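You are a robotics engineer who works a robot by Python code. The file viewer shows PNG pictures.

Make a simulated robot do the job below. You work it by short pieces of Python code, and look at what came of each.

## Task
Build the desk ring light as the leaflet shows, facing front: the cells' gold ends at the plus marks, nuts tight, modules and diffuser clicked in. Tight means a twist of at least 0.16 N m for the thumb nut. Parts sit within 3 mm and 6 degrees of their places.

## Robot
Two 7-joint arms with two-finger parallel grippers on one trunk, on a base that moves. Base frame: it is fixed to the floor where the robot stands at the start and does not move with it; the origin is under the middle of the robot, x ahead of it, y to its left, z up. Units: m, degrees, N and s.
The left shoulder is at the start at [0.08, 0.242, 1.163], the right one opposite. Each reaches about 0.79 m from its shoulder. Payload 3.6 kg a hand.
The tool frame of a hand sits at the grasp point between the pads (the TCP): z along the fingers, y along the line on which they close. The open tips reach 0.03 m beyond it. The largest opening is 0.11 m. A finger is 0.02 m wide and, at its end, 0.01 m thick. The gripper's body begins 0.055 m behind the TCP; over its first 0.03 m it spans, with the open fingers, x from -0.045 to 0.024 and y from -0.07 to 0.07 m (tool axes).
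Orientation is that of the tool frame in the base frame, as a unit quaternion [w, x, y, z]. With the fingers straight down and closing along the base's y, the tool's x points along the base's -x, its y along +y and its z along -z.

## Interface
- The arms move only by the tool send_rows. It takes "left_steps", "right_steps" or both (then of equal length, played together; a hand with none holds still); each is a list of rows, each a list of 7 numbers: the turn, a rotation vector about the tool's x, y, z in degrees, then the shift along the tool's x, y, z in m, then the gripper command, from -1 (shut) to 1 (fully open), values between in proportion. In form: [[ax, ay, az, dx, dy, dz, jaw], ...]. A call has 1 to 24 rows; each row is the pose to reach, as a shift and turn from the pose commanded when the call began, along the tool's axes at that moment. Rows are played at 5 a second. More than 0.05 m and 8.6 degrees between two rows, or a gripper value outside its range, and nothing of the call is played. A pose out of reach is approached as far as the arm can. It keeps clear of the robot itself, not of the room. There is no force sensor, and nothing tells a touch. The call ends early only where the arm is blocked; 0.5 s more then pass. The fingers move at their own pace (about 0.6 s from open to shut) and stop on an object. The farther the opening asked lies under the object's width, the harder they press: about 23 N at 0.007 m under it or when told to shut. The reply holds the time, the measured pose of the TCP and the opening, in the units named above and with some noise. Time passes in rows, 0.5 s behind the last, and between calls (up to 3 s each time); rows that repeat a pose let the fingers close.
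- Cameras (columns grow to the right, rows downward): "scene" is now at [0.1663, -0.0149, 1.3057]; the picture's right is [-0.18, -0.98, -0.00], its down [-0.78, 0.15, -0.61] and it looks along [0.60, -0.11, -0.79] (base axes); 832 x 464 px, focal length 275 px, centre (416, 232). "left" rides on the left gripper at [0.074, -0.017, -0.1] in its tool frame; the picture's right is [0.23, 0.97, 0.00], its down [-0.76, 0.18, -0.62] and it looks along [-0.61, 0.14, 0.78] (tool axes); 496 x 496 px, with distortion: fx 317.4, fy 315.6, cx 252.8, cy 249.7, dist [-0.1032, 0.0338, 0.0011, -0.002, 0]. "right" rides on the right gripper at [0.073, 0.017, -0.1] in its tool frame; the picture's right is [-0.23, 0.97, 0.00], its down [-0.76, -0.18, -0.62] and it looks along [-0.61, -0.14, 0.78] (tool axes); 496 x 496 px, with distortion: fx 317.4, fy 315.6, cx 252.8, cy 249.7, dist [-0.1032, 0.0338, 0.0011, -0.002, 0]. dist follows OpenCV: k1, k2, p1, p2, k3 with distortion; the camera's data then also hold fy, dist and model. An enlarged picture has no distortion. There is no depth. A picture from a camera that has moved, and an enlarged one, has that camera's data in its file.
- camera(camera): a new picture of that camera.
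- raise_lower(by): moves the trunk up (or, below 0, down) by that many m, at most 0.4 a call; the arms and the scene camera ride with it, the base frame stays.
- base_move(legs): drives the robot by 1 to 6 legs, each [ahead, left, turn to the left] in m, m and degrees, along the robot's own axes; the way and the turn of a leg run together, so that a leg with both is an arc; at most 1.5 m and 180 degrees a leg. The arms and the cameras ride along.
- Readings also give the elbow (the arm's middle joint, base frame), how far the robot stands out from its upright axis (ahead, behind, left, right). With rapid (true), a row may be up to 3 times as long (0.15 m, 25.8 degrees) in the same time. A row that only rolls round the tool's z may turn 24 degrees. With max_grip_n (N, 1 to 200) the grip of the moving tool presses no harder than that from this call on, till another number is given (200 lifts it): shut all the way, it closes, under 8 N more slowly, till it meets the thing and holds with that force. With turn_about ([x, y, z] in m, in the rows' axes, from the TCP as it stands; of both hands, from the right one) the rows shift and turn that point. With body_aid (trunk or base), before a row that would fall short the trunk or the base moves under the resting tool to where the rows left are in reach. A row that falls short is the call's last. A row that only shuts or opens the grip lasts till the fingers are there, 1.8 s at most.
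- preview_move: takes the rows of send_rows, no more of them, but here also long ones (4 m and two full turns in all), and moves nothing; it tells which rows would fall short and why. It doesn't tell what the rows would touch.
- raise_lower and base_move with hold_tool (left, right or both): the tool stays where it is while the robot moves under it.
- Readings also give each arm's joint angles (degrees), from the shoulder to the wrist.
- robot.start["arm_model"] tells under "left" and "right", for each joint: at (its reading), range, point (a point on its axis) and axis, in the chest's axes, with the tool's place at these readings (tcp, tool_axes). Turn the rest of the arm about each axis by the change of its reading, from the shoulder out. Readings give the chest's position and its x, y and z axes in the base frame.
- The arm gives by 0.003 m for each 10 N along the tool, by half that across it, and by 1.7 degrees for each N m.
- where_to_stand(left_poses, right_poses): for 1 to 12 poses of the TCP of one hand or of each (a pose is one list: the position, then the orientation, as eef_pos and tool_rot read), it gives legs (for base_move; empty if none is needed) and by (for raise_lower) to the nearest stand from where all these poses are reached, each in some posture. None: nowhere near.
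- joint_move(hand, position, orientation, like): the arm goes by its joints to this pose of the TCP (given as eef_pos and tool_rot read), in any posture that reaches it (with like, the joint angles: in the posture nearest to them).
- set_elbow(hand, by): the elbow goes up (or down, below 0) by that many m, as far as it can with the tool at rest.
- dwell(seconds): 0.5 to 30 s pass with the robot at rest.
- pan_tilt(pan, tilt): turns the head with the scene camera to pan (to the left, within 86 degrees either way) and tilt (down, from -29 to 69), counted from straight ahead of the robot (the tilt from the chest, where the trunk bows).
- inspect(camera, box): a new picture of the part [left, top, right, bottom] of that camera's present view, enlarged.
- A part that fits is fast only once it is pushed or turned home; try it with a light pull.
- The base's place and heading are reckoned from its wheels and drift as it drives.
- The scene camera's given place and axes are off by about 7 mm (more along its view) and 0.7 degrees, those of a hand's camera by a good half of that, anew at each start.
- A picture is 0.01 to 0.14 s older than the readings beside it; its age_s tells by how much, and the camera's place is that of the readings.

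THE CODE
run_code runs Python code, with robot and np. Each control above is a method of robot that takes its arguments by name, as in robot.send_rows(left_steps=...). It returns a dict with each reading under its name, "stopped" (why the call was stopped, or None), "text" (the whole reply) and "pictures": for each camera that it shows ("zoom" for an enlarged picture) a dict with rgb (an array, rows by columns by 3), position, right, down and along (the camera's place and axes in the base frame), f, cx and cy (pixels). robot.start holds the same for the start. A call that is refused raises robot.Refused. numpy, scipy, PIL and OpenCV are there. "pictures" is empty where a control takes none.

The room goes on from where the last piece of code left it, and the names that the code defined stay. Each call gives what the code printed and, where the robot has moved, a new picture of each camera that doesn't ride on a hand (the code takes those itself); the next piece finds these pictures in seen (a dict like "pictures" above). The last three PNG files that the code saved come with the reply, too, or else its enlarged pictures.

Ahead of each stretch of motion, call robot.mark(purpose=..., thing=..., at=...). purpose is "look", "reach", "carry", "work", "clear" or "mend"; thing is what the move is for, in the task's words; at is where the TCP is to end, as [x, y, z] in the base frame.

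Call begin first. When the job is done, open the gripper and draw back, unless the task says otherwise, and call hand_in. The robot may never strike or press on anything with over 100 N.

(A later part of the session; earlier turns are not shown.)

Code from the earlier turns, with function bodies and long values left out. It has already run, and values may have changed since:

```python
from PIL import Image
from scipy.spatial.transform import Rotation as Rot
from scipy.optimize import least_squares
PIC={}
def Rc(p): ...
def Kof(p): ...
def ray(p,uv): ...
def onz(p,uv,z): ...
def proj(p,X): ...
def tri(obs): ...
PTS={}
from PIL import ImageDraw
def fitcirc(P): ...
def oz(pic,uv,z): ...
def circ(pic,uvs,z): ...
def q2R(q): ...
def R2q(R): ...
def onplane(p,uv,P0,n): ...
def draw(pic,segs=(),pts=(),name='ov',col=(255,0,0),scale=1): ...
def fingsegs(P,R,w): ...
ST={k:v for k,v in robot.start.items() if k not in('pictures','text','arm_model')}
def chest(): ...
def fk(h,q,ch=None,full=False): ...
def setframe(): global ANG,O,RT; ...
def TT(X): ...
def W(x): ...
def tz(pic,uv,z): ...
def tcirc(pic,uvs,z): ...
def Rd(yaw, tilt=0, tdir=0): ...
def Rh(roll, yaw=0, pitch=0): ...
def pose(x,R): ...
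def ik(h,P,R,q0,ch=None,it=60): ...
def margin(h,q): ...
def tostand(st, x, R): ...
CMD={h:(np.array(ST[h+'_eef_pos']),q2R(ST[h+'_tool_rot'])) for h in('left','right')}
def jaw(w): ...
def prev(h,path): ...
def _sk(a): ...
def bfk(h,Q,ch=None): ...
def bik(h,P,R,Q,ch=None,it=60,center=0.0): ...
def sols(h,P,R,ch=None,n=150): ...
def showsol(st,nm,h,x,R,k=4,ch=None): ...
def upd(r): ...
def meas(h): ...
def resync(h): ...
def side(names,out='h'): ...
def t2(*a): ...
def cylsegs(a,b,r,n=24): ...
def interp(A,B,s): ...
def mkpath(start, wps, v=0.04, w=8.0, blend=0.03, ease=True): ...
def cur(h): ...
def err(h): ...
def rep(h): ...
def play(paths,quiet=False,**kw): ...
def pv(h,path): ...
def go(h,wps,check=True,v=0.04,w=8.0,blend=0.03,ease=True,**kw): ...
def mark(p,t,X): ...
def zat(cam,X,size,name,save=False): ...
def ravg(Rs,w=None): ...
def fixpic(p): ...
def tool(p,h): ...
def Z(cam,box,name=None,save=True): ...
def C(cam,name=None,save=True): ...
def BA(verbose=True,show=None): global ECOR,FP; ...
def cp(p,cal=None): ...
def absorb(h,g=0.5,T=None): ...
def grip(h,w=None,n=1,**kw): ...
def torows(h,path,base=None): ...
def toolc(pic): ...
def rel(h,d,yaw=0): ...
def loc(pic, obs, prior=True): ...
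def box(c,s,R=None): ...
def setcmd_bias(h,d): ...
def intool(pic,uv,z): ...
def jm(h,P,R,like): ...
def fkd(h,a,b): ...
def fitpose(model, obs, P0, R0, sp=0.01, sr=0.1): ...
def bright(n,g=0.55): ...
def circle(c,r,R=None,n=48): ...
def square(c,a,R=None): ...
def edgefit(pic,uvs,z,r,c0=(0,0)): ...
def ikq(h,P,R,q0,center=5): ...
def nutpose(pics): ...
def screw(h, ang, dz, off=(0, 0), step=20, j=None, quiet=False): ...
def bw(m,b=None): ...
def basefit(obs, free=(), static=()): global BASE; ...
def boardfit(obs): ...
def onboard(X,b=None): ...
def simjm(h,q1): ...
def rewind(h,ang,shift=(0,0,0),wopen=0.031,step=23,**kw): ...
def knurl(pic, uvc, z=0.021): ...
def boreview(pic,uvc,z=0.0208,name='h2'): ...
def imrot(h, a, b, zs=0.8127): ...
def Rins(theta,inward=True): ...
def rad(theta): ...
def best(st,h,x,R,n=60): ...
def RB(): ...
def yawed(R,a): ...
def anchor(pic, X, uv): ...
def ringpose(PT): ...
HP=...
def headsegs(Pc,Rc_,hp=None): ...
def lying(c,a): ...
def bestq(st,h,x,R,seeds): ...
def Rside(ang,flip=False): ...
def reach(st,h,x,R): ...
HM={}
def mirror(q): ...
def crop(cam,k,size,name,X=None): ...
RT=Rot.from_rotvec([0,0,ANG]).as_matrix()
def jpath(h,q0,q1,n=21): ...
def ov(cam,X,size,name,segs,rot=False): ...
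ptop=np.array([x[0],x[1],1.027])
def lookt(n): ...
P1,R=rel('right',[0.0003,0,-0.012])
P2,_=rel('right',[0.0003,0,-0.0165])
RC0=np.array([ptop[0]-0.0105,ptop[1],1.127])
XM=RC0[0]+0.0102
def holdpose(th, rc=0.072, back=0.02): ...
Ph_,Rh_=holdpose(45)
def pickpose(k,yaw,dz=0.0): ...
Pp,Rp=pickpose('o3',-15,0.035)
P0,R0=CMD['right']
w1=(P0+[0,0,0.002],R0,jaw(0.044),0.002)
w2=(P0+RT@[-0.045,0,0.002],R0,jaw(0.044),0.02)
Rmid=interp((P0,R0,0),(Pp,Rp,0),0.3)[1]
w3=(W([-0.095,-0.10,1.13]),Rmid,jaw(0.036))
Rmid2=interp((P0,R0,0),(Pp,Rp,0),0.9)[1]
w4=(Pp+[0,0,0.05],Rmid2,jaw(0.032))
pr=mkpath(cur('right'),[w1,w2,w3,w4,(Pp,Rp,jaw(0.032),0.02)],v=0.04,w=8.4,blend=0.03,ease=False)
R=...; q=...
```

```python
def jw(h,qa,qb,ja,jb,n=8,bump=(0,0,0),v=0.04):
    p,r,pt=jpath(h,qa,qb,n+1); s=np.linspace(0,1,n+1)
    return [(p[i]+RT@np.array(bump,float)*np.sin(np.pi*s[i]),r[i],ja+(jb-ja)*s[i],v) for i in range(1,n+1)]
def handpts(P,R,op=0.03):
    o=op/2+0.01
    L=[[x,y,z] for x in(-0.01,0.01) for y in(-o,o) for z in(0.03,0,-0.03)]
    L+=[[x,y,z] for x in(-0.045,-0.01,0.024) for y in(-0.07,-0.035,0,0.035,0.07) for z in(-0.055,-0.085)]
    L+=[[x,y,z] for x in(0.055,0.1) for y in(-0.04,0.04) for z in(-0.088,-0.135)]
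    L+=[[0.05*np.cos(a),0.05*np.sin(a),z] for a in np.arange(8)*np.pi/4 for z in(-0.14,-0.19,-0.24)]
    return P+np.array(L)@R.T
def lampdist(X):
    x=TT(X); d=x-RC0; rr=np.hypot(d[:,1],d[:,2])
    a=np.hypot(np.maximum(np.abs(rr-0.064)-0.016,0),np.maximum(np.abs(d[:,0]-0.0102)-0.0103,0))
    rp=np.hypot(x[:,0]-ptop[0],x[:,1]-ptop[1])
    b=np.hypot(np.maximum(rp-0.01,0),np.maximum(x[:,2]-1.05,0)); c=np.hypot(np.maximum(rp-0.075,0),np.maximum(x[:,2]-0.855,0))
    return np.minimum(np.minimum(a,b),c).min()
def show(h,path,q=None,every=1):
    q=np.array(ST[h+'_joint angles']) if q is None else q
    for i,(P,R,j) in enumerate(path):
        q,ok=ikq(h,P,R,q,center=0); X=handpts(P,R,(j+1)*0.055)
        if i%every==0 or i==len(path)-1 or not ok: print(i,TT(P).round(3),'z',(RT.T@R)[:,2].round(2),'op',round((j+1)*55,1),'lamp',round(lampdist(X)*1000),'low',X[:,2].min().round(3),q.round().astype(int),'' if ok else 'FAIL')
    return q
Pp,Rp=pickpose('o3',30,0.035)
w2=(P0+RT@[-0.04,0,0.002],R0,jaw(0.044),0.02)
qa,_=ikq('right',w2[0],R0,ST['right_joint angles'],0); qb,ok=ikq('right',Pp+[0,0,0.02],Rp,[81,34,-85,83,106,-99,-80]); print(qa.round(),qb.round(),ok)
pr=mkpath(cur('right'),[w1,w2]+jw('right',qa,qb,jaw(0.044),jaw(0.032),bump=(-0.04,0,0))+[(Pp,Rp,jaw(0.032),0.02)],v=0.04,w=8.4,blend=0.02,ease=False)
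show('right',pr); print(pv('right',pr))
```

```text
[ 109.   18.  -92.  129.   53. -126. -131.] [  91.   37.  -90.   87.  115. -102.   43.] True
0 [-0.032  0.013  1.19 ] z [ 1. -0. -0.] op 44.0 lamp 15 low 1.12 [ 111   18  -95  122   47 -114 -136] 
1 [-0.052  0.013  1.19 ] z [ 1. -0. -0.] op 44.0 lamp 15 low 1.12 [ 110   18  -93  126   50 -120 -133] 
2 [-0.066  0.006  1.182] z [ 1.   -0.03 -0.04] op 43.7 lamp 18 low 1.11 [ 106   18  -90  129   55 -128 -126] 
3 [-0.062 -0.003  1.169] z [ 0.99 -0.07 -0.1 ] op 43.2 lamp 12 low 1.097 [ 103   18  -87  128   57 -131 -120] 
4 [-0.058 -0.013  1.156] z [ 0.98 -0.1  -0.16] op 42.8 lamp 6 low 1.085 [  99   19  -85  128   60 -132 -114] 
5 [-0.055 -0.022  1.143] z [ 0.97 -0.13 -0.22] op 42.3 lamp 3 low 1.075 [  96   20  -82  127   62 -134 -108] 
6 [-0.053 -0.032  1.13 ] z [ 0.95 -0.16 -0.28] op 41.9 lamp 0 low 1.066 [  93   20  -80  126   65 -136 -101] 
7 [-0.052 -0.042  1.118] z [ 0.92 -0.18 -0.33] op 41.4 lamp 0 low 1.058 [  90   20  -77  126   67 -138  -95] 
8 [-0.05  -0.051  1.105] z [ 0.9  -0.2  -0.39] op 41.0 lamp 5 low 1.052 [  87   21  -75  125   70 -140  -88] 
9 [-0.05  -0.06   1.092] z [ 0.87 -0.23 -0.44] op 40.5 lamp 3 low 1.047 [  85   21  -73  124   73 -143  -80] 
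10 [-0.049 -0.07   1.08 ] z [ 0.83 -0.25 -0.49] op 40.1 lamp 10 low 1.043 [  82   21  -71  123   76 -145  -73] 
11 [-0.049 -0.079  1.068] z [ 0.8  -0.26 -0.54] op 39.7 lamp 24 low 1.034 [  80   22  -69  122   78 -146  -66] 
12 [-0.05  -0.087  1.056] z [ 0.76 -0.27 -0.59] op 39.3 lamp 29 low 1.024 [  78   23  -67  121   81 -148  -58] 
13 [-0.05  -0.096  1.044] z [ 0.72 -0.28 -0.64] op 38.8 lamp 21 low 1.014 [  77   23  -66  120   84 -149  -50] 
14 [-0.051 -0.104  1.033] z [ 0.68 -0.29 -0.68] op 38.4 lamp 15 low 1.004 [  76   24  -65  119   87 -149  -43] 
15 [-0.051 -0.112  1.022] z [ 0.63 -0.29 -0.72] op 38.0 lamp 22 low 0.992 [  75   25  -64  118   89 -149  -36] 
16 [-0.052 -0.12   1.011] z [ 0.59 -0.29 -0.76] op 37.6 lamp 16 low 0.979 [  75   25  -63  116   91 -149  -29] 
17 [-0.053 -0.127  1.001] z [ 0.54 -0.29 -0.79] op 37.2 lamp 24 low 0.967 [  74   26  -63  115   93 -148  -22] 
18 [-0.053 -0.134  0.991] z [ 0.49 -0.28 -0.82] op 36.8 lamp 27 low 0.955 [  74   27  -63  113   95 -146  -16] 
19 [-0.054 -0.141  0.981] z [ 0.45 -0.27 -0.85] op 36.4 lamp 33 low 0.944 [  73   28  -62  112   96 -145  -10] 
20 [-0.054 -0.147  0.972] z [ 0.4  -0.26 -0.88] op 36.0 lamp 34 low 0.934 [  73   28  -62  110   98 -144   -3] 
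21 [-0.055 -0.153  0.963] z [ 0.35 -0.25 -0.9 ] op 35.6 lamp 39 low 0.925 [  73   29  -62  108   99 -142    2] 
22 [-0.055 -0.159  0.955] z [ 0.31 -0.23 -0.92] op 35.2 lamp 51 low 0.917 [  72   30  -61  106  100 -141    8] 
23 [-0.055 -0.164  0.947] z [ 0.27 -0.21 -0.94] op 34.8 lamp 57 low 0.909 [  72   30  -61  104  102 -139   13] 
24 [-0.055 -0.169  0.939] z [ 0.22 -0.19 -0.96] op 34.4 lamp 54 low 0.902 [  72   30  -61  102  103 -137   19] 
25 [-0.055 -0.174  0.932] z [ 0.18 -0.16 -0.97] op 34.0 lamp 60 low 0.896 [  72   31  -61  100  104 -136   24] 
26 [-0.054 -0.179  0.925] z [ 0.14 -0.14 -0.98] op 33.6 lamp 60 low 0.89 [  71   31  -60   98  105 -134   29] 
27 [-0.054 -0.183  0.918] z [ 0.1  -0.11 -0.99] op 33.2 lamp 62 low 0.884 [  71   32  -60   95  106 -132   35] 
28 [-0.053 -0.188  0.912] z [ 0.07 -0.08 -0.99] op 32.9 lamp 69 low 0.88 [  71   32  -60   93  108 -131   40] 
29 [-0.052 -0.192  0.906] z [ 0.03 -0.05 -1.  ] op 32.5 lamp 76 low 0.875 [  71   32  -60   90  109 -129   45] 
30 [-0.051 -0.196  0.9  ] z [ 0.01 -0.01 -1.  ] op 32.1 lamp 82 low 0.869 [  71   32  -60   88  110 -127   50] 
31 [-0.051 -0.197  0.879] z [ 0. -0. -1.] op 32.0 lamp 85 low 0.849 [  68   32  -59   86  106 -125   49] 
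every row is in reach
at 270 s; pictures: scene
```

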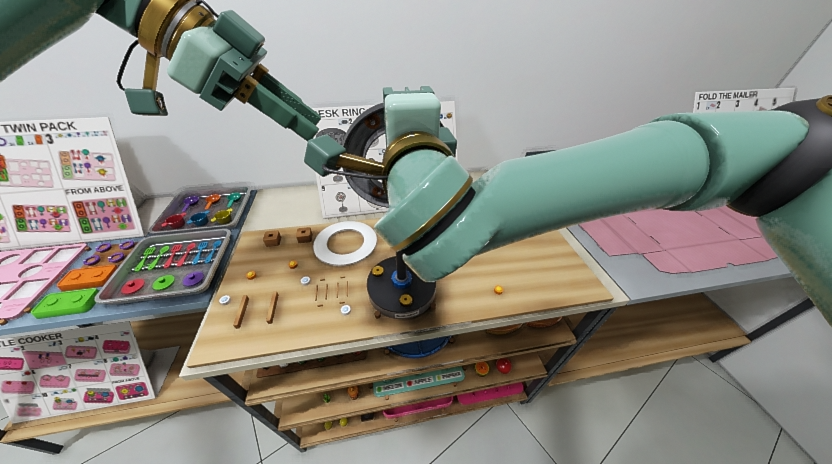

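```python
Pp,Rp=pickpose('o3',205,0.035)
w2=(P0+RT@[-0.045,0,0.002],R0,jaw(0.044),0.02)
qa,_=ikq('right',w2[0],R0,ST['right_joint angles'],0); qb,ok=ikq('right',Pp+[0,0,0.03],Rp,[81,34,-85,83,106,-99,-130]); print(qa.round(),qb.round(),ok)
pr=mkpath(cur('right'),[w1,w2]+jw('right',qa,qb,jaw(0.044),jaw(0.032),bump=(-0.06,-0.04,0.02))+[(Pp,Rp,jaw(0.032),0.02)],v=0.04,w=8.4,blend=0.02,ease=False)
show('right',pr); print(pv('right',pr))
Ph_,Rh_=holdpose(45)
pl=mkpath(cur('left'),[(Ph_+RT@[0,0.035,0.03],Rh_,jaw(0.042),0.03),(Ph_,Rh_,jaw(0.042),0.015)],blend=0.02)
show('left',pl); print(pv('left',pl))
```

```text
[ 108.   18.  -91.  130.   54. -128. -130.] [  85.   36.  -80.   87.  114. -111. -129.] True
0 [-0.032  0.013  1.19 ] z [ 1. -0. -0.] op 44.0 lamp 15 low 1.12 [ 111   18  -95  122   47 -114 -136] 
1 [-0.052  0.013  1.19 ] z [ 1. -0. -0.] op 44.0 lamp 15 low 1.12 [ 110   18  -93  126   50 -120 -133] 
2 [-0.071  0.005  1.186] z [ 1.   -0.02 -0.03] op 43.8 lamp 25 low 1.117 [ 108   18  -91  130   56 -128 -129] 
3 [-0.069 -0.024  1.167] z [ 0.98 -0.09 -0.15] op 42.8 lamp 17 low 1.105 [ 106   22  -88  131   64 -131 -127] 
4 [-0.068 -0.053  1.147] z [ 0.95 -0.15 -0.27] op 41.8 lamp 12 low 1.092 [ 104   25  -86  131   71 -133 -125] 
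5 [-0.067 -0.08   1.126] z [ 0.9  -0.21 -0.39] op 40.9 lamp 19 low 1.08 [ 103   29  -85  131   78 -133 -124] 
6 [-0.068 -0.106  1.104] z [ 0.83 -0.25 -0.5 ] op 40.0 lamp 46 low 1.062 [ 102   32  -84  129   83 -132 -122] 
7 [-0.069 -0.128  1.081] z [ 0.75 -0.27 -0.6 ] op 39.0 lamp 56 low 1.038 [ 100   35  -84  128   88 -130 -122] 
8 [-0.07  -0.147  1.057] z [ 0.66 -0.29 -0.7 ] op 38.1 lamp 39 low 1.014 [  99   37  -83  125   92 -127 -122] 
9 [-0.07  -0.163  1.033] z [ 0.56 -0.28 -0.78] op 37.2 lamp 23 low 0.991 [  97   39  -83  121   96 -125 -123] 
10 [-0.069 -0.175  1.01 ] z [ 0.45 -0.27 -0.85] op 36.3 lamp 33 low 0.969 [  95   40  -83  117   99 -122 -124] 
11 [-0.067 -0.184  0.987] z [ 0.35 -0.23 -0.91] op 35.4 lamp 42 low 0.947 [  93   40  -82  112  102 -119 -125] 
12 [-0.063 -0.19   0.964] z [ 0.25 -0.19 -0.95] op 34.5 lamp 29 low 0.927 [  91   40  -82  106  105 -117 -126] 
13 [-0.058 -0.194  0.943] z [ 0.15 -0.13 -0.98] op 33.5 lamp 35 low 0.908 [  88   39  -81   99  108 -114 -127] 
14 [-0.053 -0.195  0.923] z [ 0.06 -0.06 -1.  ] op 32.6 lamp 57 low 0.891 [  86   37  -80   92  112 -112 -128] 
15 [-0.048 -0.196  0.899] z [ 0. -0. -1.] op 32.0 lamp 83 low 0.869 [  84   36  -80   87  113 -110 -130] 
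16 [-0.048 -0.196  0.879] z [ 0. -0. -1.] op 32.0 lamp 83 low 0.849 [  81   35  -79   86  110 -108 -131] 
every row is in reach
0 [-0.007  0.125  1.203] z [-0.   -0.71 -0.71] op 31.4 lamp 28 low 1.174 [107  43 -69  90 145 -91   0] 
1 [-0.007  0.098  1.207] z [-0.   -0.71 -0.71] op 33.9 lamp 18 low 1.179 [108  39 -69  89 143 -90   1] 
2 [-0.007  0.071  1.212] z [-0.   -0.71 -0.71] op 36.4 lamp 18 low 1.184 [109  35 -70  86 141 -89   2] 
3 [-0.007  0.044  1.216] z [-0.   -0.71 -0.71] op 39.0 lamp 19 low 1.188 [110  30 -71  84 140 -88   3] 
4 [-0.007  0.019  1.219] z [-0.   -0.71 -0.71] op 41.2 lamp 20 low 1.191 [111  26 -71  81 139 -87   4] 
5 [-0.007  0.003  1.214] z [-0.   -0.71 -0.71] op 41.9 lamp 21 low 1.185 [111  24 -72  79 137 -85   4] 
6 [-0.007 -0.008  1.205] z [-0.   -0.71 -0.71] op 42.0 lamp 21 low 1.177 [110  23 -72  79 135 -84   4] 
7 [-0.007 -0.019  1.196] z [-0.   -0.71 -0.71] op 42.0 lamp 14 low 1.168 [109  21 -72  79 134 -82   4] 
8 [-0.007 -0.023  1.192] z [-0.   -0.71 -0.71] op 42.0 lamp 9 low 1.164 [109  21 -73  78 133 -82   3] 
every row is in reach
at 270 s; pictures: scene
```

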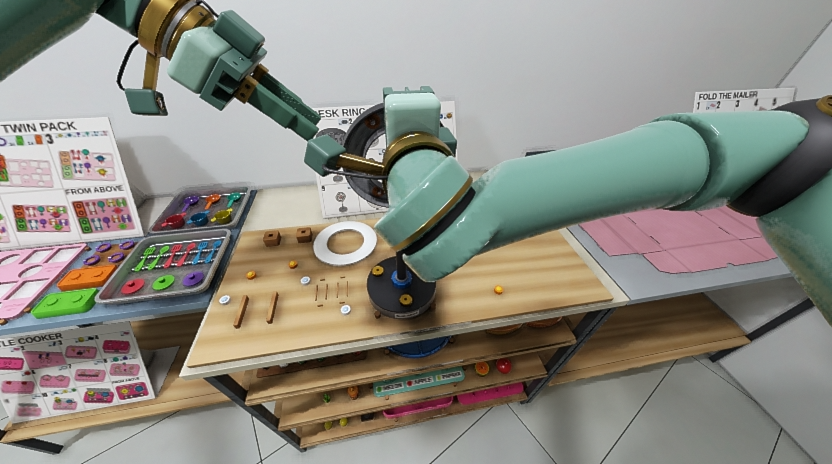

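```python
Pu=P0+[0,0,0.002]
mark('clear','ring head',w2[0])
play({'right':[(Pu,R0,-1.0),(Pu,R0,jaw(0.044))]})
pr=mkpath(cur('right'),[w2]+jw('right',qa,qb,jaw(0.044),jaw(0.032),bump=(-0.075,-0.06,0.02))+[(Pp,Rp,jaw(0.032),0.02)],v=0.04,w=8.4,blend=0.02,ease=False)
show('right',pr,every=2); t=pv('right',pr); print(t)
assert 'every row' in t
mark('reach','orange module',pickpose('o3',205)[0])
play({'right':pr})
C('right','r4',False); C('left','l4',False); side(['r4','l4'],'h')
Z('scene',[300,70,500,182],'hd')
```

```text
right t 270.4 tcp [-0.0314  0.0142  1.1895] err mm [-1.9  1.5 -1. ] deg [ 0.09 -0.28  0.21] open 0.0447 q [ 111   18  -95  122   46 -114 -136] chest [0.0937, -0.0734, 1.1647]
0 [-0.048  0.013  1.19 ] z [ 1. -0. -0.] op 44.0 lamp 15 low 1.12 [ 110   18  -93  126   49 -120 -134] 
2 [-0.073 -0.018  1.173] z [ 0.99 -0.07 -0.11] op 43.1 lamp 22 low 1.108 [ 106   22  -89  132   62 -131 -128] 
4 [-0.076 -0.08   1.134] z [ 0.92 -0.19 -0.34] op 41.3 lamp 26 low 1.084 [ 103   30  -85  134   76 -133 -124] 
6 [-0.082 -0.134  1.092] z [ 0.79 -0.26 -0.55] op 39.5 lamp 78 low 1.05 [ 101   38  -84  133   86 -130 -123] 
8 [-0.084 -0.172  1.047] z [ 0.62 -0.29 -0.73] op 37.8 lamp 49 low 1.005 [  98   43  -83  128   93 -125 -124] 
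10 [-0.081 -0.194  1.002] z [ 0.43 -0.26 -0.87] op 36.0 lamp 53 low 0.962 [  94   44  -83  119   99 -120 -125] 
12 [-0.07  -0.201  0.959] z [ 0.23 -0.18 -0.96] op 34.3 lamp 39 low 0.922 [  91   42  -82  107  106 -115 -127] 
14 [-0.053 -0.197  0.921] z [ 0.05 -0.05 -1.  ] op 32.6 lamp 61 low 0.889 [  87   38  -81   93  112 -111 -128] 
16 [-0.048 -0.196  0.879] z [ 0. -0. -1.] op 32.0 lamp 83 low 0.849 [  82   35  -81   86  110 -107 -132] 
every row is in reach
right t 274.8 tcp [-0.0497 -0.1943  0.8808] err mm [-1.5  1.4  1.6] deg [ 0.04 -0.11 -0.03] open 0.0323 q [  83   36  -82   86  110 -105 -132] chest [0.0924, -0.0739, 1.1664]
at 275 s; pictures: scene, h.png, hd.png
```

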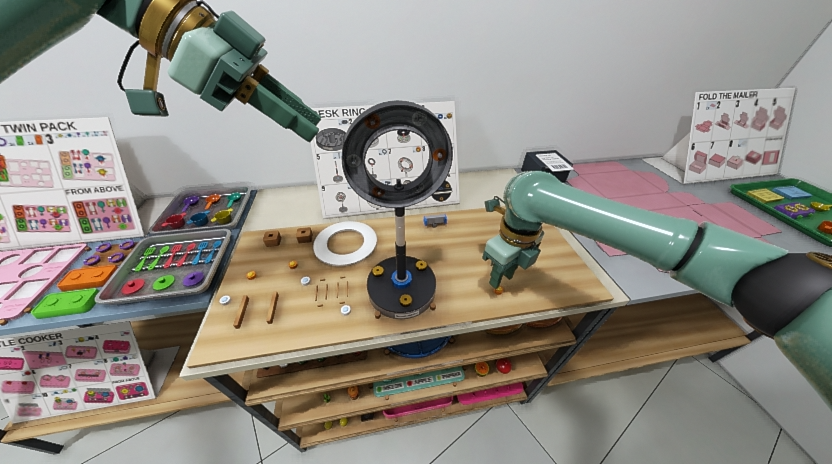

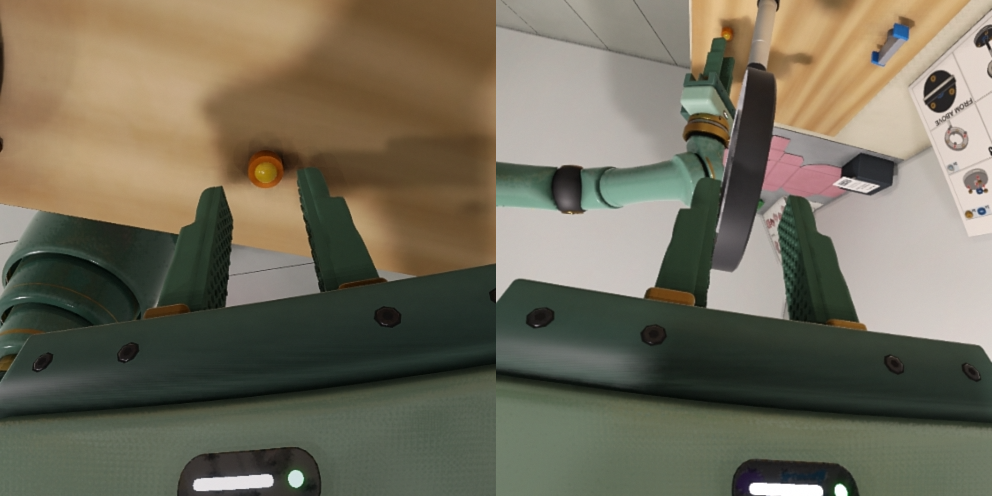

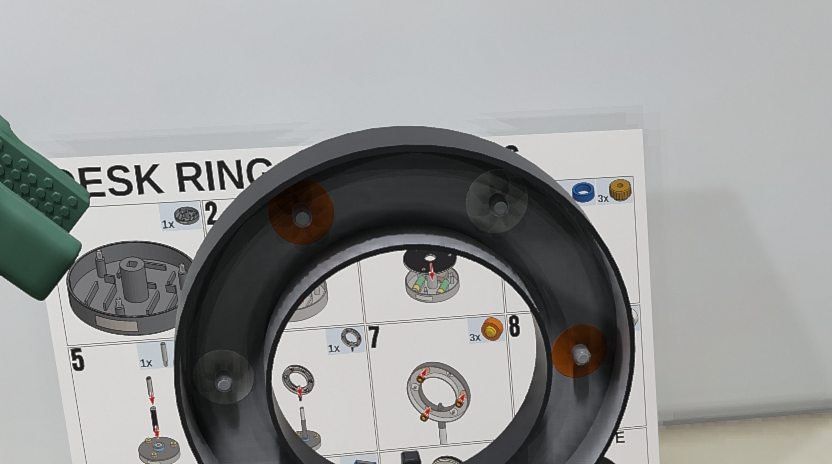

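```python
HP['peg']=0.0121
for th in range(30,360,60): HM[f'p{th}']=rad(th)*0.064+[HP['peg'],0,0]
HD=(W(RC0),RT.copy())
S=headsegs(*HD)
ims=[]
for i,th in enumerate((330,30,90,150,210,270)):
    zat('scene',HD[0]+HD[1]@HM[f'p{th}'],40,f'g{th}'); PIC['tmp']=dict(PIC[f'g{th}']); PIC['tmp']['rgb']=bright(f'g{th}',0.6)
    im=np.array(draw('tmp',S,name=None))[:,184:648]; ims.append(im); print(th,proj(cp(f'g{th}'),HD[0]+HD[1]@HM[f'p{th}'])[0].round(1))
Image.fromarray(np.vstack([np.hstack(ims[:3]),np.hstack(ims[3:])])).save('h.png')
def modsegs(P,R=np.eye(3),h=0.0077):
    return circle(P,0.0095,R)+circle(P-R[:,2]*h,0.0095,R)
zat('right',PTS['o3'],70,'m1'); Z('left',[195,55,315,175],'m2',False); Z('left',[170,170,290,290],'m3',False)
side([draw('m1',modsegs(PTS['o3']),name=None),draw('m2',S,name=None),draw('m3',S,name=None)],'h2')
```

```text
330 [412.7 233.1]
30 [417.4 226.2]
90 [416.4 227. ]
150 [416.  226.1]
210 [417.3 233.3]
270 [415.2 232.2]
at 275 s; pictures: h.png, h2.png
```

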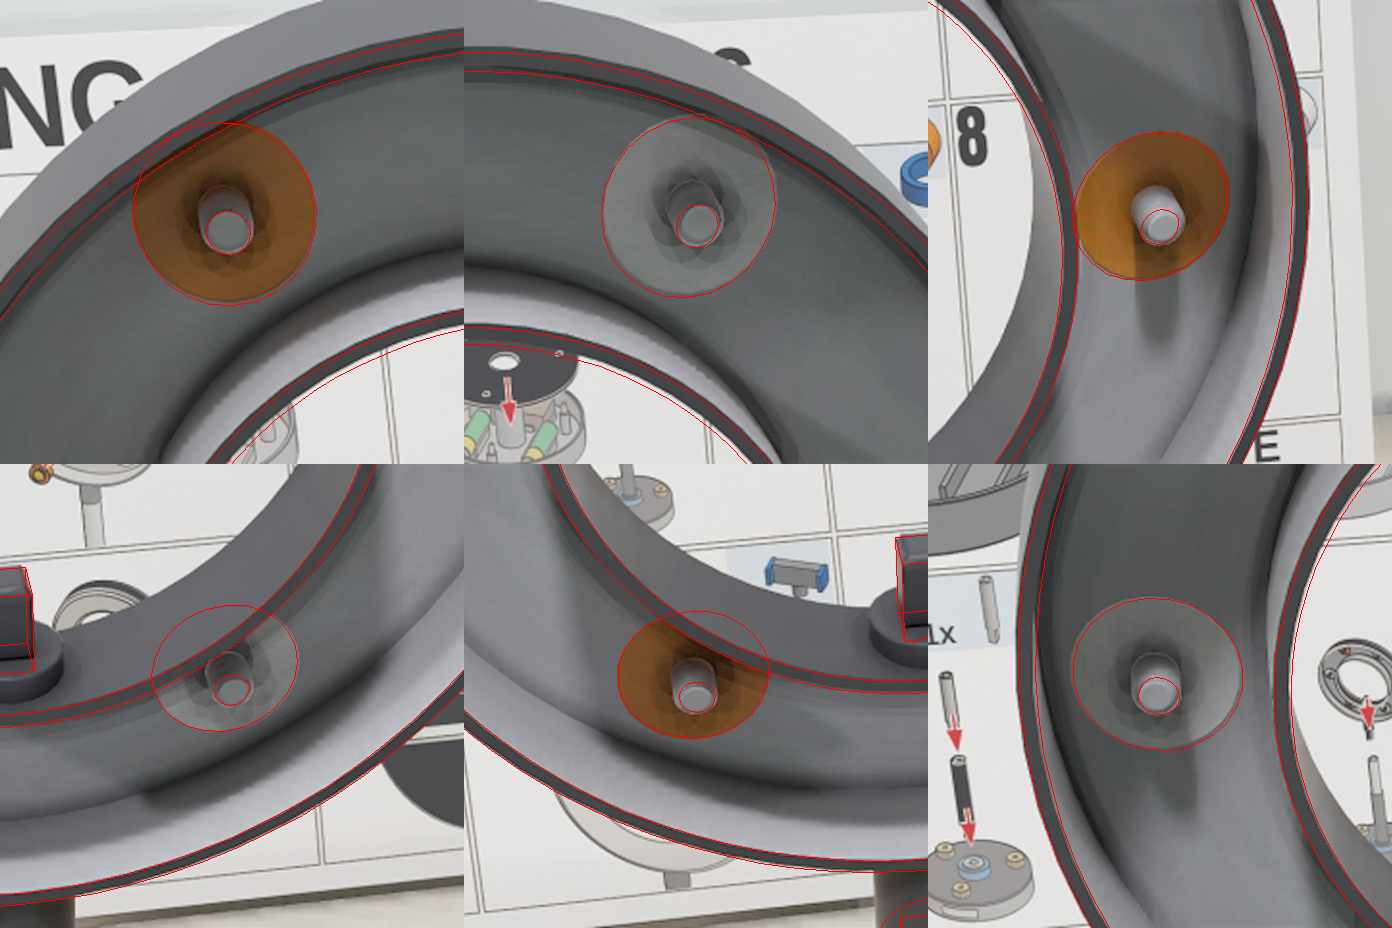

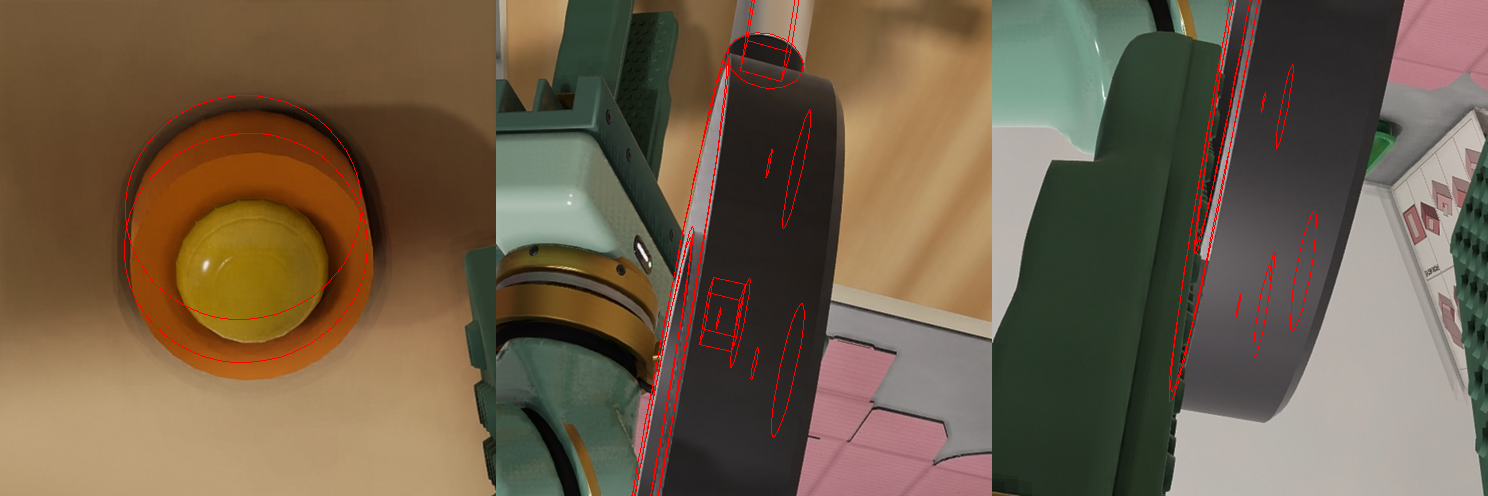

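```python
x=tz('m1',(252,266),0.8204); print(x,TT(PTS['o3']), (W(x)-toolc('m1')[0])@toolc('m1')[1], TT(toolc('m1')[0]))
PTS['o3']=W((x*2+TT(PTS['o3']))/3)
Pg,Rg=pickpose('o3',205)
pr=mkpath(cur('right'),[(Pg+[0,0,0.012],Rg,jaw(0.032),0.012),(Pg,Rg,jaw(0.032),0.004)],blend=0.003)
Ph_,Rh_=holdpose(45)
pl=mkpath(cur('left'),[(Ph_+RT@[0,0.035,0.03],Rh_,jaw(0.042),0.03),(Ph_,Rh_,jaw(0.042),0.015)],blend=0.02)
mark('reach','orange module',Pg)
play({'right':pr,'left':pl})
zat('right',PTS['o3'],110,'m1',False); C('left','l5',False)
side([draw('m1',modsegs(PTS['o3']),name=None),'l5'],'h2')
```

```text
[-0.0506 -0.197   0.8204] [-0.0496 -0.1963  0.8204] [-0.0019  0.0019  0.0598] [-0.0497 -0.1946  0.8802]
right t 277.7 tcp [-0.0497 -0.194   0.8441] err mm [-0.8  2.1 -0.1] deg [ 0.04 -0.11 -0.03] open 0.0323 q [  79   34  -82   84  105 -102 -135] chest [0.0924, -0.0741, 1.1664]
left t 277.7 tcp [-0.0054 -0.0233  1.1917] err mm [ 1.6  0.1 -0.4] deg [ 0.14 -0.03  0.22] open 0.0423 q [108  21 -71  79 132 -83   4] chest [0.0924, -0.0741, 1.1664]
at 278 s; pictures: scene, h2.png
```

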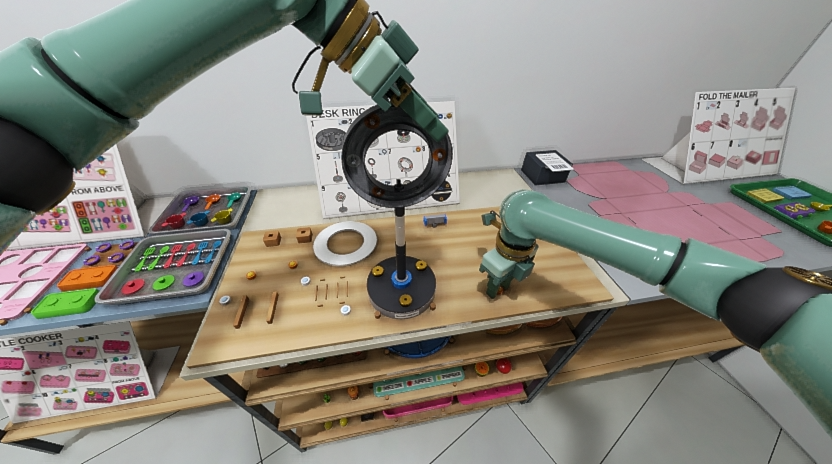

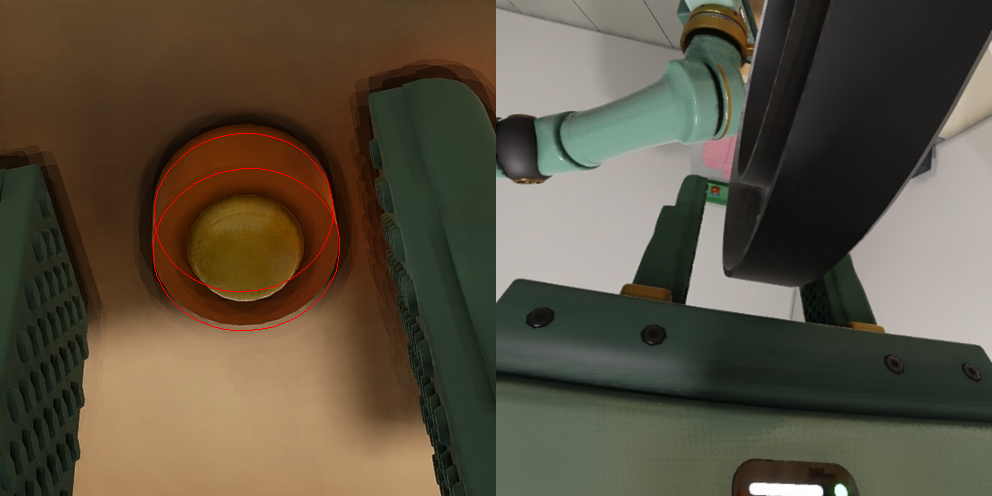

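```python
print(intool('m1',(246,242),0.0237))
Pl,Rl=rel('left',[-0.0012,0,0]); Pr,Rr=CMD['right']
play({'left':[(Pl,Rl,jaw(0.03)),(Pl,Rl,-1.0),(Pl,Rl,-1.0)],'right':[(Pr,Rr,jaw(0.024)),(Pr,Rr,-1.0),(Pr,Rr,-1.0)]})
zat('right',PTS['o3'],90,'m1',False); C('left','l5',False)
side([bright('m1'),'l5'],'h2')
```

```text
[-0.0003  0.0025  0.0237]
left t 278.7 tcp [-0.0088 -0.0221  1.1919] err mm [-0.5  1.3 -0.2] deg [ 0.14 -0.03  0.22] open 0.0196 q [108  21 -71  79 132 -83   5] chest [0.0924, -0.0741, 1.1664]
right t 278.7 tcp [-0.0495 -0.1943  0.8438] err mm [-0.6  1.8 -0.4] deg [ 0.11  0.04 -0.03] open 0.0181 q [  79   34  -82   84  105 -102 -135] chest [0.0924, -0.0741, 1.1664]
at 279 s; pictures: scene, h2.png
```

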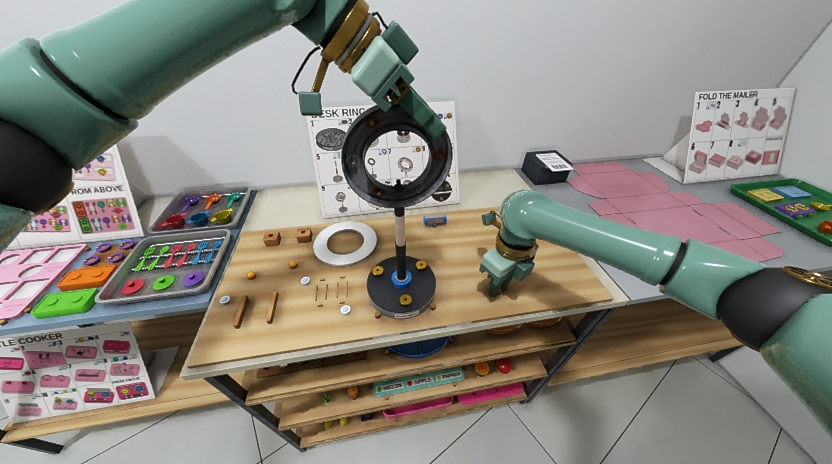

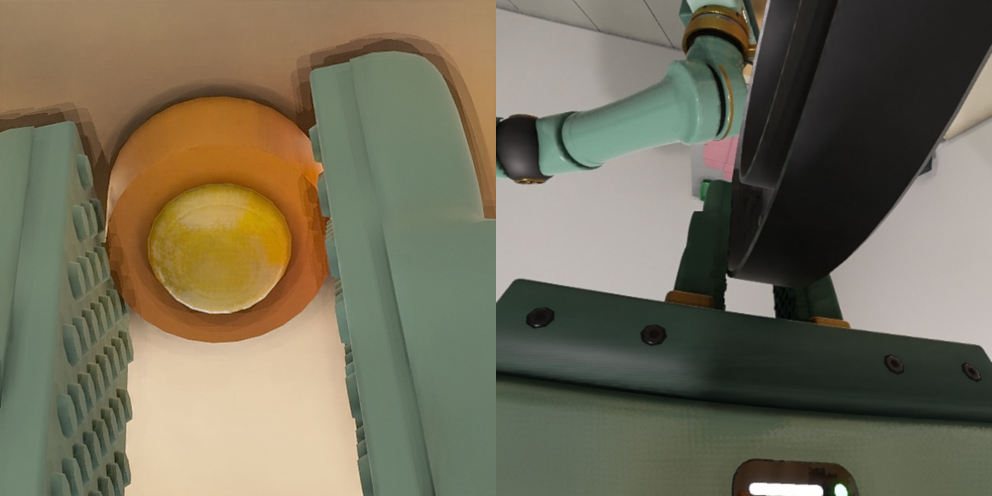

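```python
def modfit(pic,near,far,zb):
    # near: pixels on the bottom face's near edge, far: pixels on the top face's far edge; zb: bottom's tool z (prior)
    A=[intool(pic,uv,zb) for uv in near]; Bq=[intool(pic,uv,zb-0.0077) for uv in far]
    def res(c): return [np.hypot(p[0]-c[0],p[1]-c[1])-0.0095 for p in A+Bq]
    s=least_squares(res,[0,0],x_scale=0.001); print('mod',(s.x*1000).round(2),'res',(s.fun*1000).round(2)); return np.array([s.x[0],s.x[1],zb])
Pt,Rt=toolc('m1'); zb=Pt[2]-0.8127; print(zb)
mh=modfit('m1',[(215,97),(140,126),(290,124)],[(222,342),(160,326),(280,323)],zb)
def inspose(th,Rr,mh,gap,HDp=None):
    Pc,Rc_=HDp or HD
    X=Pc+Rc_@(HM[f'p{th}']-[gap,0,0]); return X-Rr@mh
Ri=Rins(90); Ps=inspose(90,Ri,mh,0.026)
Pl0,Rl0=rel('right',[0,0,0.04])
qa,_=ikq('right',Pl0,Rl0,ST['right_joint angles'],0); qb,ok=ikq('right',Ps+RT@[-0.015,0,0],Ri,[102,30,-100,128,30,-107,-138],0); print(qa.round(),qb.round(),ok)
pr=mkpath(cur('right'),[(Pl0,Rl0,-1.0,0.02)]+jw('right',qa,qb,-1,-1,bump=(-0.055,-0.035,0.0))+[(Ps,Ri,-1.0,0.005)],v=0.04,w=8.0,blend=0.015)
show('right',pr); print(pv('right',pr))
```

```text
0.03162713955963281
mod [-0.92 -0.05] res [ 0.06 -0.03 -0.14  0.14 -0.19 -0.06]
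[  84.   36.  -82.   86.  111. -106. -132.] [  98.   31.  -97.  137.   35. -119. -135.] True
0 [-0.049 -0.196  0.855] z [ 0.  0. -1.] op 0.0 lamp 87 low 0.825 [  80   35  -82   84  107 -103 -134] 
1 [-0.049 -0.196  0.875] z [ 0. -0. -1.] op 0.0 lamp 84 low 0.845 [  83   35  -82   86  109 -105 -132] 
2 [-0.055 -0.201  0.892] z [ 0.07 -0.07 -1.  ] op 0.0 lamp 78 low 0.861 [  84   38  -83   92  106 -107 -131] 
3 [-0.061 -0.205  0.901] z [ 0.15 -0.15 -0.98] op 0.0 lamp 67 low 0.869 [  85   40  -84   99  101 -108 -131] 
4 [-0.066 -0.207  0.912] z [ 0.24 -0.21 -0.95] op 0.0 lamp 63 low 0.88 [  86   41  -85  105   96 -109 -130] 
5 [-0.07  -0.207  0.925] z [ 0.34 -0.26 -0.91] op 0.0 lamp 69 low 0.893 [  87   43  -86  111   90 -111 -130] 
6 [-0.072 -0.204  0.941] z [ 0.44 -0.29 -0.85] op 0.0 lamp 58 low 0.909 [  87   43  -87  116   85 -113 -129] 
7 [-0.073 -0.197  0.957] z [ 0.53 -0.31 -0.79] op 0.0 lamp 55 low 0.927 [  88   44  -88  121   80 -115 -129] 
8 [-0.073 -0.188  0.976] z [ 0.63 -0.32 -0.71] op 0.0 lamp 52 low 0.947 [  89   44  -89  125   75 -117 -129] 
9 [-0.072 -0.174  0.996] z [ 0.72 -0.31 -0.62] op 0.0 lamp 54 low 0.969 [  90   43  -89  128   69 -119 -129] 
10 [-0.071 -0.158  1.017] z [ 0.8  -0.28 -0.53] op 0.0 lamp 69 low 0.984 [  90   42  -90  131   64 -120 -130] 
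11 [-0.07  -0.138  1.039] z [ 0.87 -0.24 -0.42] op 0.0 lamp 81 low 0.997 [  91   40  -91  133   58 -121 -131] 
12 [-0.069 -0.116  1.062] z [ 0.93 -0.19 -0.32] op 0.0 lamp 65 low 1.011 [  92   38  -92  135   52 -121 -133] 
13 [-0.07  -0.093  1.085] z [ 0.97 -0.13 -0.2 ] op 0.0 lamp 34 low 1.027 [  94   35  -93  136   45 -121 -134] 
14 [-0.074 -0.068  1.109] z [ 0.99 -0.06 -0.09] op 0.0 lamp 26 low 1.044 [  96   33  -95  137   39 -120 -135] 
15 [-0.075 -0.051  1.126] z [ 1. -0. -0.] op 0.0 lamp 28 low 1.056 [  97   31  -96  137   34 -119 -136] 
16 [-0.07  -0.05   1.127] z [ 1. -0.  0.] op 0.0 lamp 23 low 1.057 [  98   31  -97  136   33 -117 -137] 
17 [-0.065 -0.05   1.127] z [ 1. -0.  0.] op 0.0 lamp 18 low 1.057 [  98   31  -97  135   33 -116 -137] 
18 [-0.063 -0.05   1.127] z [ 1. -0.  0.] op 0.0 lamp 15 low 1.057 [  98   31  -97  134   32 -115 -137] 
every row is in reach
at 279 s; pictures: scene
```

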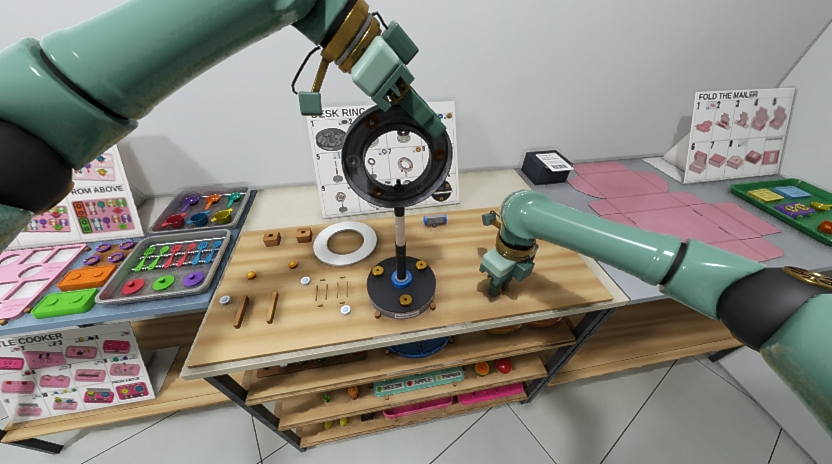

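```python
def pegview(cam,ths,size=40,HDp=None,g=0.6,out='h'):
    HDp=HDp or HD; S=headsegs(*HDp); ims=[]
    for th in ths:
        n=f'g{th}'; zat(cam,HDp[0]+HDp[1]@HM[f'p{th}'],size,n); PIC['tmp']=dict(PIC[n]); PIC['tmp']['rgb']=bright(n,g)
        im=np.array(draw('tmp',S,name=None)); 
        if cam=='scene': im=im[:,184:648]
        ims.append(im); print(th,proj(cp(n),HDp[0]+HDp[1]@HM[f'p{th}'])[0].round(1),proj(cp(n),HDp[0]+HDp[1]@HM[f'c{th}'])[0].round(1))
    if len(ims)>3:
        while len(ims)<6: ims.append(ims[0]*0)
        Image.fromarray(np.vstack([np.hstack(ims[:3]),np.hstack(ims[3:])])).save(out+'.png')
    else: Image.fromarray(np.hstack(ims)).save(out+'.png')
pegview('scene',(330,90,210))
```

```text
330 [416.9 233.2] [413.8 215.7]
90 [415.2 227. ] [405.2 208.1]
210 [416.1 233.5] [412.8 211.8]
at 279 s; pictures: h.png
```

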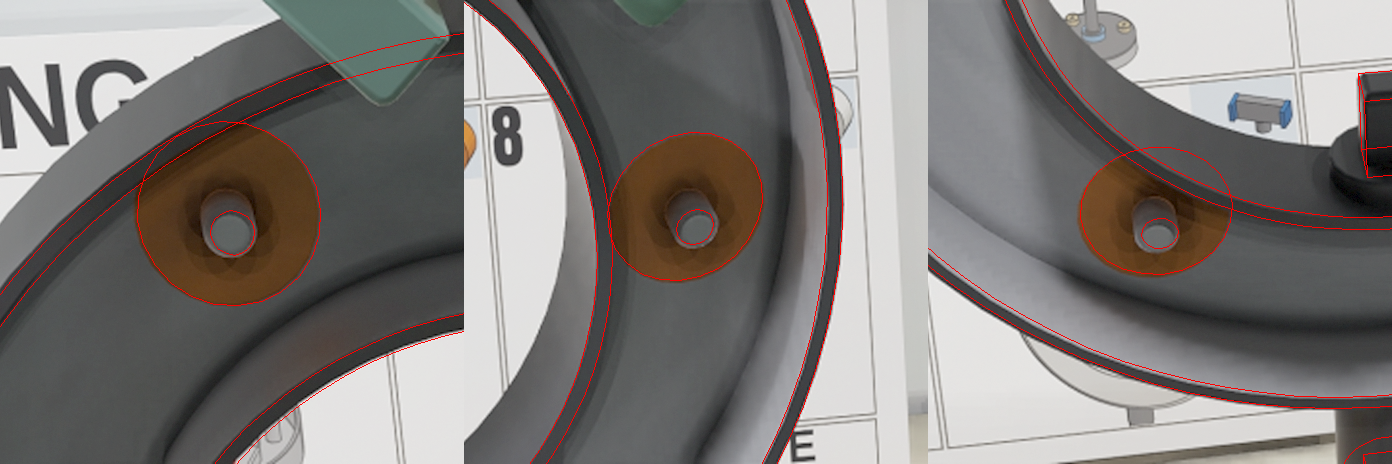

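```python
mark('carry','orange module',inspose(90,Ri,mh,-0.0054))
play({'right':pr})
def mseg(pic,mh):
    Pt,Rt=toolc(pic); return circle(Pt+Rt@mh,0.0095,Rt)+circle(Pt+Rt@(mh-[0,0,0.0077]),0.0095,Rt)
def insview(h,th,size=110,g=0.55,HDp=None,out='h'):
    HDp=HDp or HD; S=headsegs(*HDp)
    p=C(h,'f0',False); Pt,Rt=toolc('f0'); X=HDp[0]+HDp[1]@HM[f'p{th}']
    zat(h,(X+Pt+Rt@mh)/2,size,'f1')
    ims=[]
    for n,sc in(('f1',2),('f0',1)):
        PIC['tmp']=dict(PIC[n]); PIC['tmp']['rgb']=bright(n,g); im=draw('tmp',S,name=None,scale=sc)
        PIC['tmp']['rgb']=np.array(im) if sc==1 else PIC['tmp']['rgb']
        d=ImageDraw.Draw(im)
        for s in mseg(n,mh): d.line([tuple(x) for x in (proj(cp(n),s)+0.5)*sc-0.5],fill=(0,255,0))
        ims.append(np.array(im))
    o='left' if h=='right' else 'right'; C(o,'f2',False)
    PIC['tmp']=dict(PIC['f2']); PIC['tmp']['rgb']=bright('f2',g)
    side([ims[0],np.vstack([ims[1],np.array(draw('tmp',mseg('f0',mh),name=None,col=(0,255,0)))])],out)
    print('peg-module in tool mm',(((X-Pt)@Rt-mh)*1000).round(2),'peg px(x2)',(proj(cp('f1'),X)[0]*2+0.5).round(0),'tilt',np.degrees(HDp[1][:,0]@Rt[:,:2]).round(2))
insview('right',90)
```

```text
right t 283.0 tcp [-0.0642 -0.0476  1.127 ] err mm [-1.5  2.1 -0. ] deg [ 0.13 -0.1   0.28] open 0.0181 q [  98   30  -96  135   33 -115 -137] chest [0.0923, -0.0742, 1.1664]
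peg-module in tool mm [-1.86  0.11 27.98] peg px(x2) [493. 410.] tilt [-0.19 -0.09]
at 283 s; pictures: scene, h.png
```

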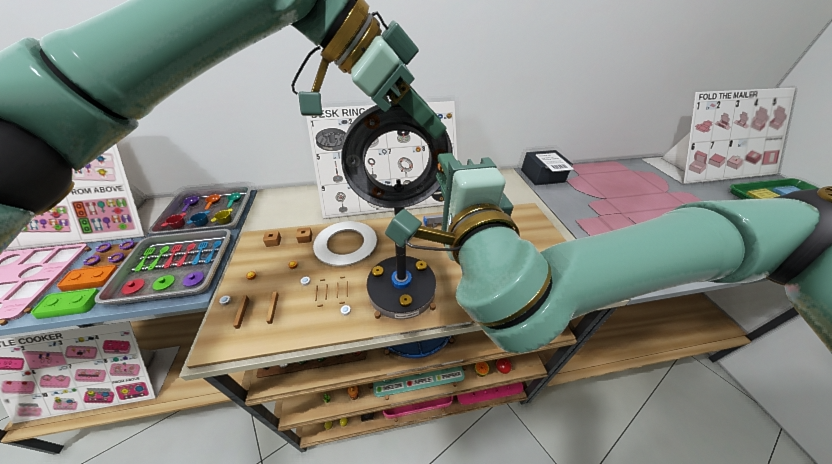

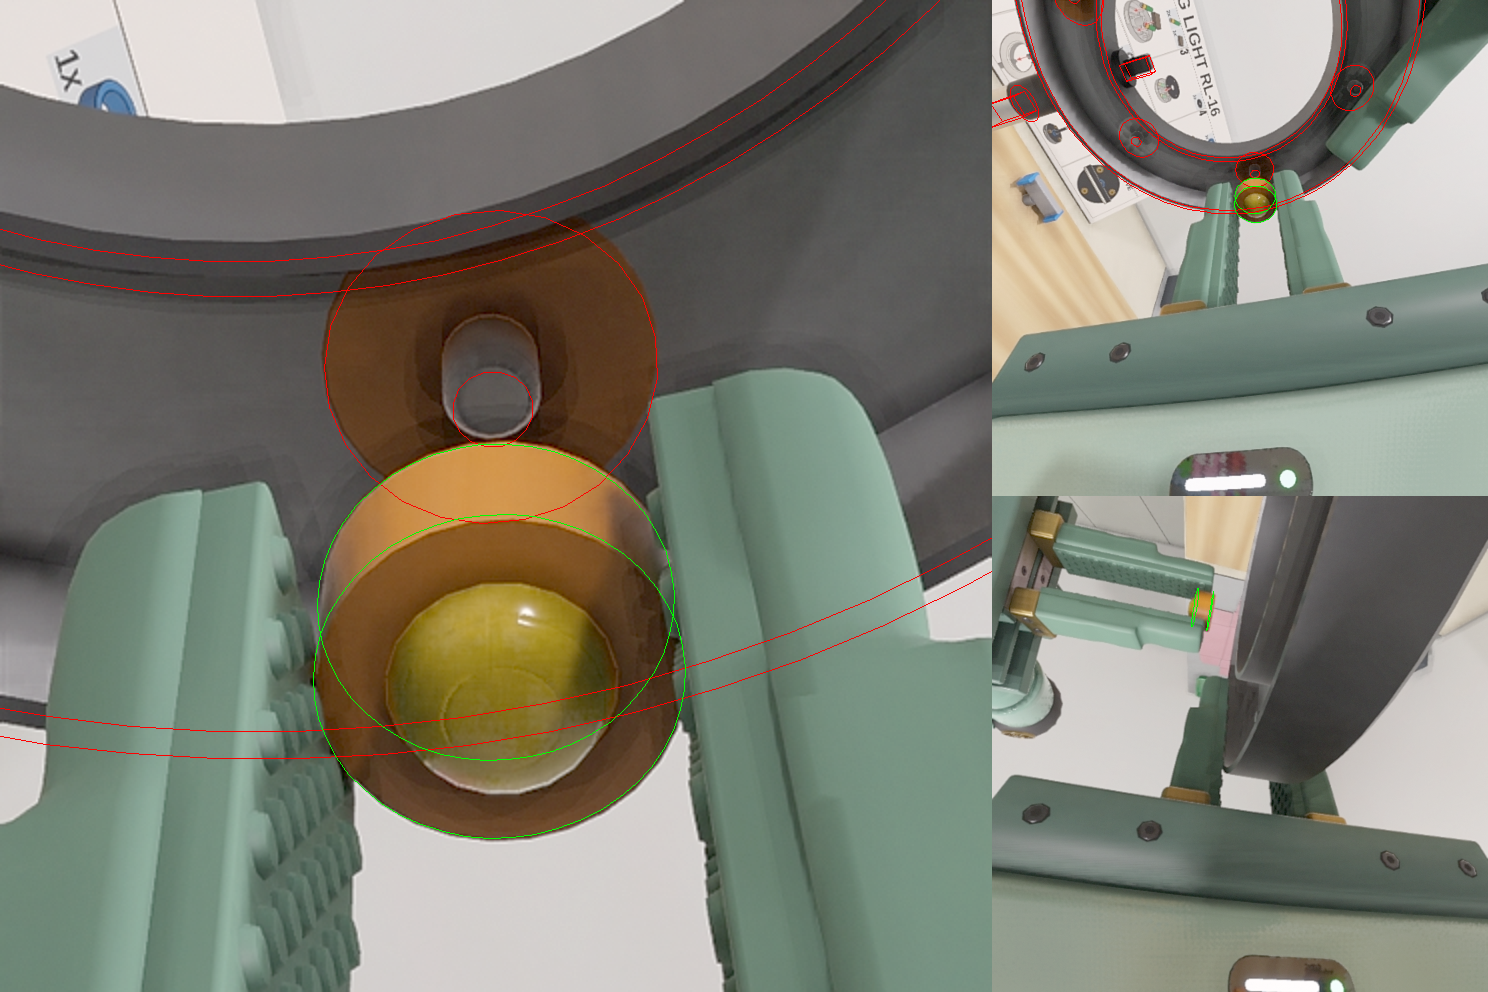

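```python
pegview('right',(30,150,210),size=60,g=0.5)
```

```text
30 [247.2 254.1] [223.3 236.1]
150 [254.7 251.5] [276.8 223.5]
210 [238.9 -22.6] [282.9 -17.2]
at 283 s; pictures: h.png
```

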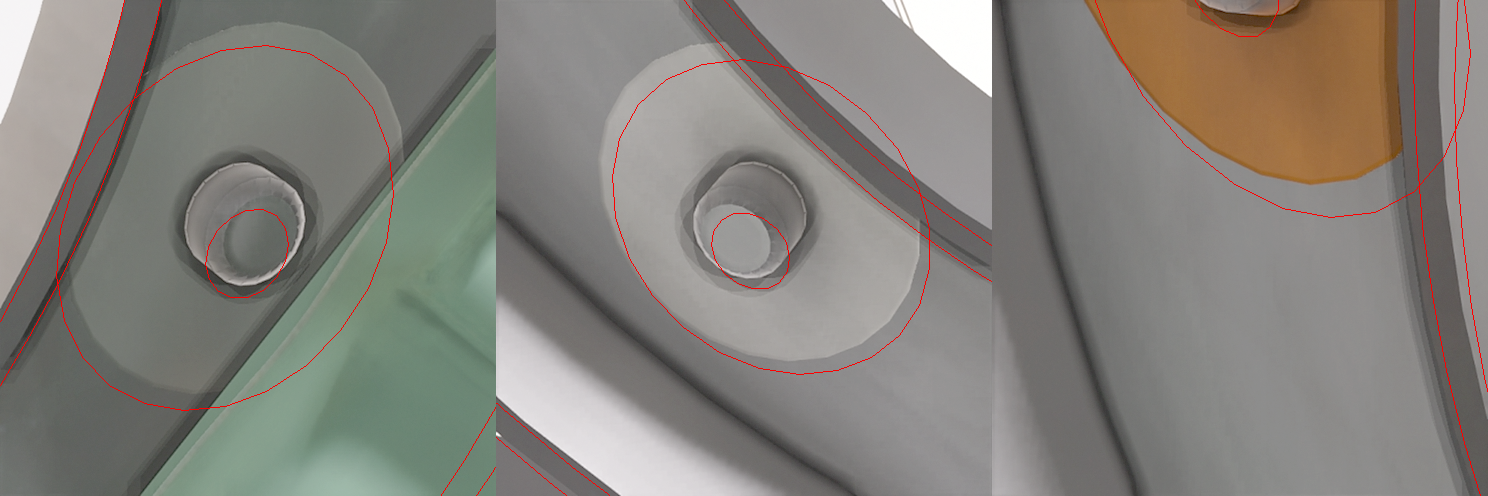

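```python
obs=[('f1','p90',(245.3,198.8)),('g30','p30',(257,234)),('g30','c30',(233,216)),('g150','p150',(242,238)),('g150','c150',(265,208.5)),('g210','c210',(266,-48))]
HD1=fitpose(HM,obs,*HD,0.002,0.01)
print(TT(HD1[0])-RC0,np.degrees(Rot.from_matrix(RT.T@HD1[1]).as_rotvec()))
insview('right',90,HDp=HD1)
```

```text
fit res [ 0.1  0.6 -0.2 -0.2 -0.3  0.2  0.4 -0.6  0.5  0.5 -0.4 -0.3]
[-0.0012  0.0015  0.    ] [-0.0644 -0.2878 -0.3693]
peg-module in tool mm [-0.46  0.27 26.41] peg px(x2) [491. 409.] tilt [-0.56  0.2 ]
at 283 s; pictures: h.png
```

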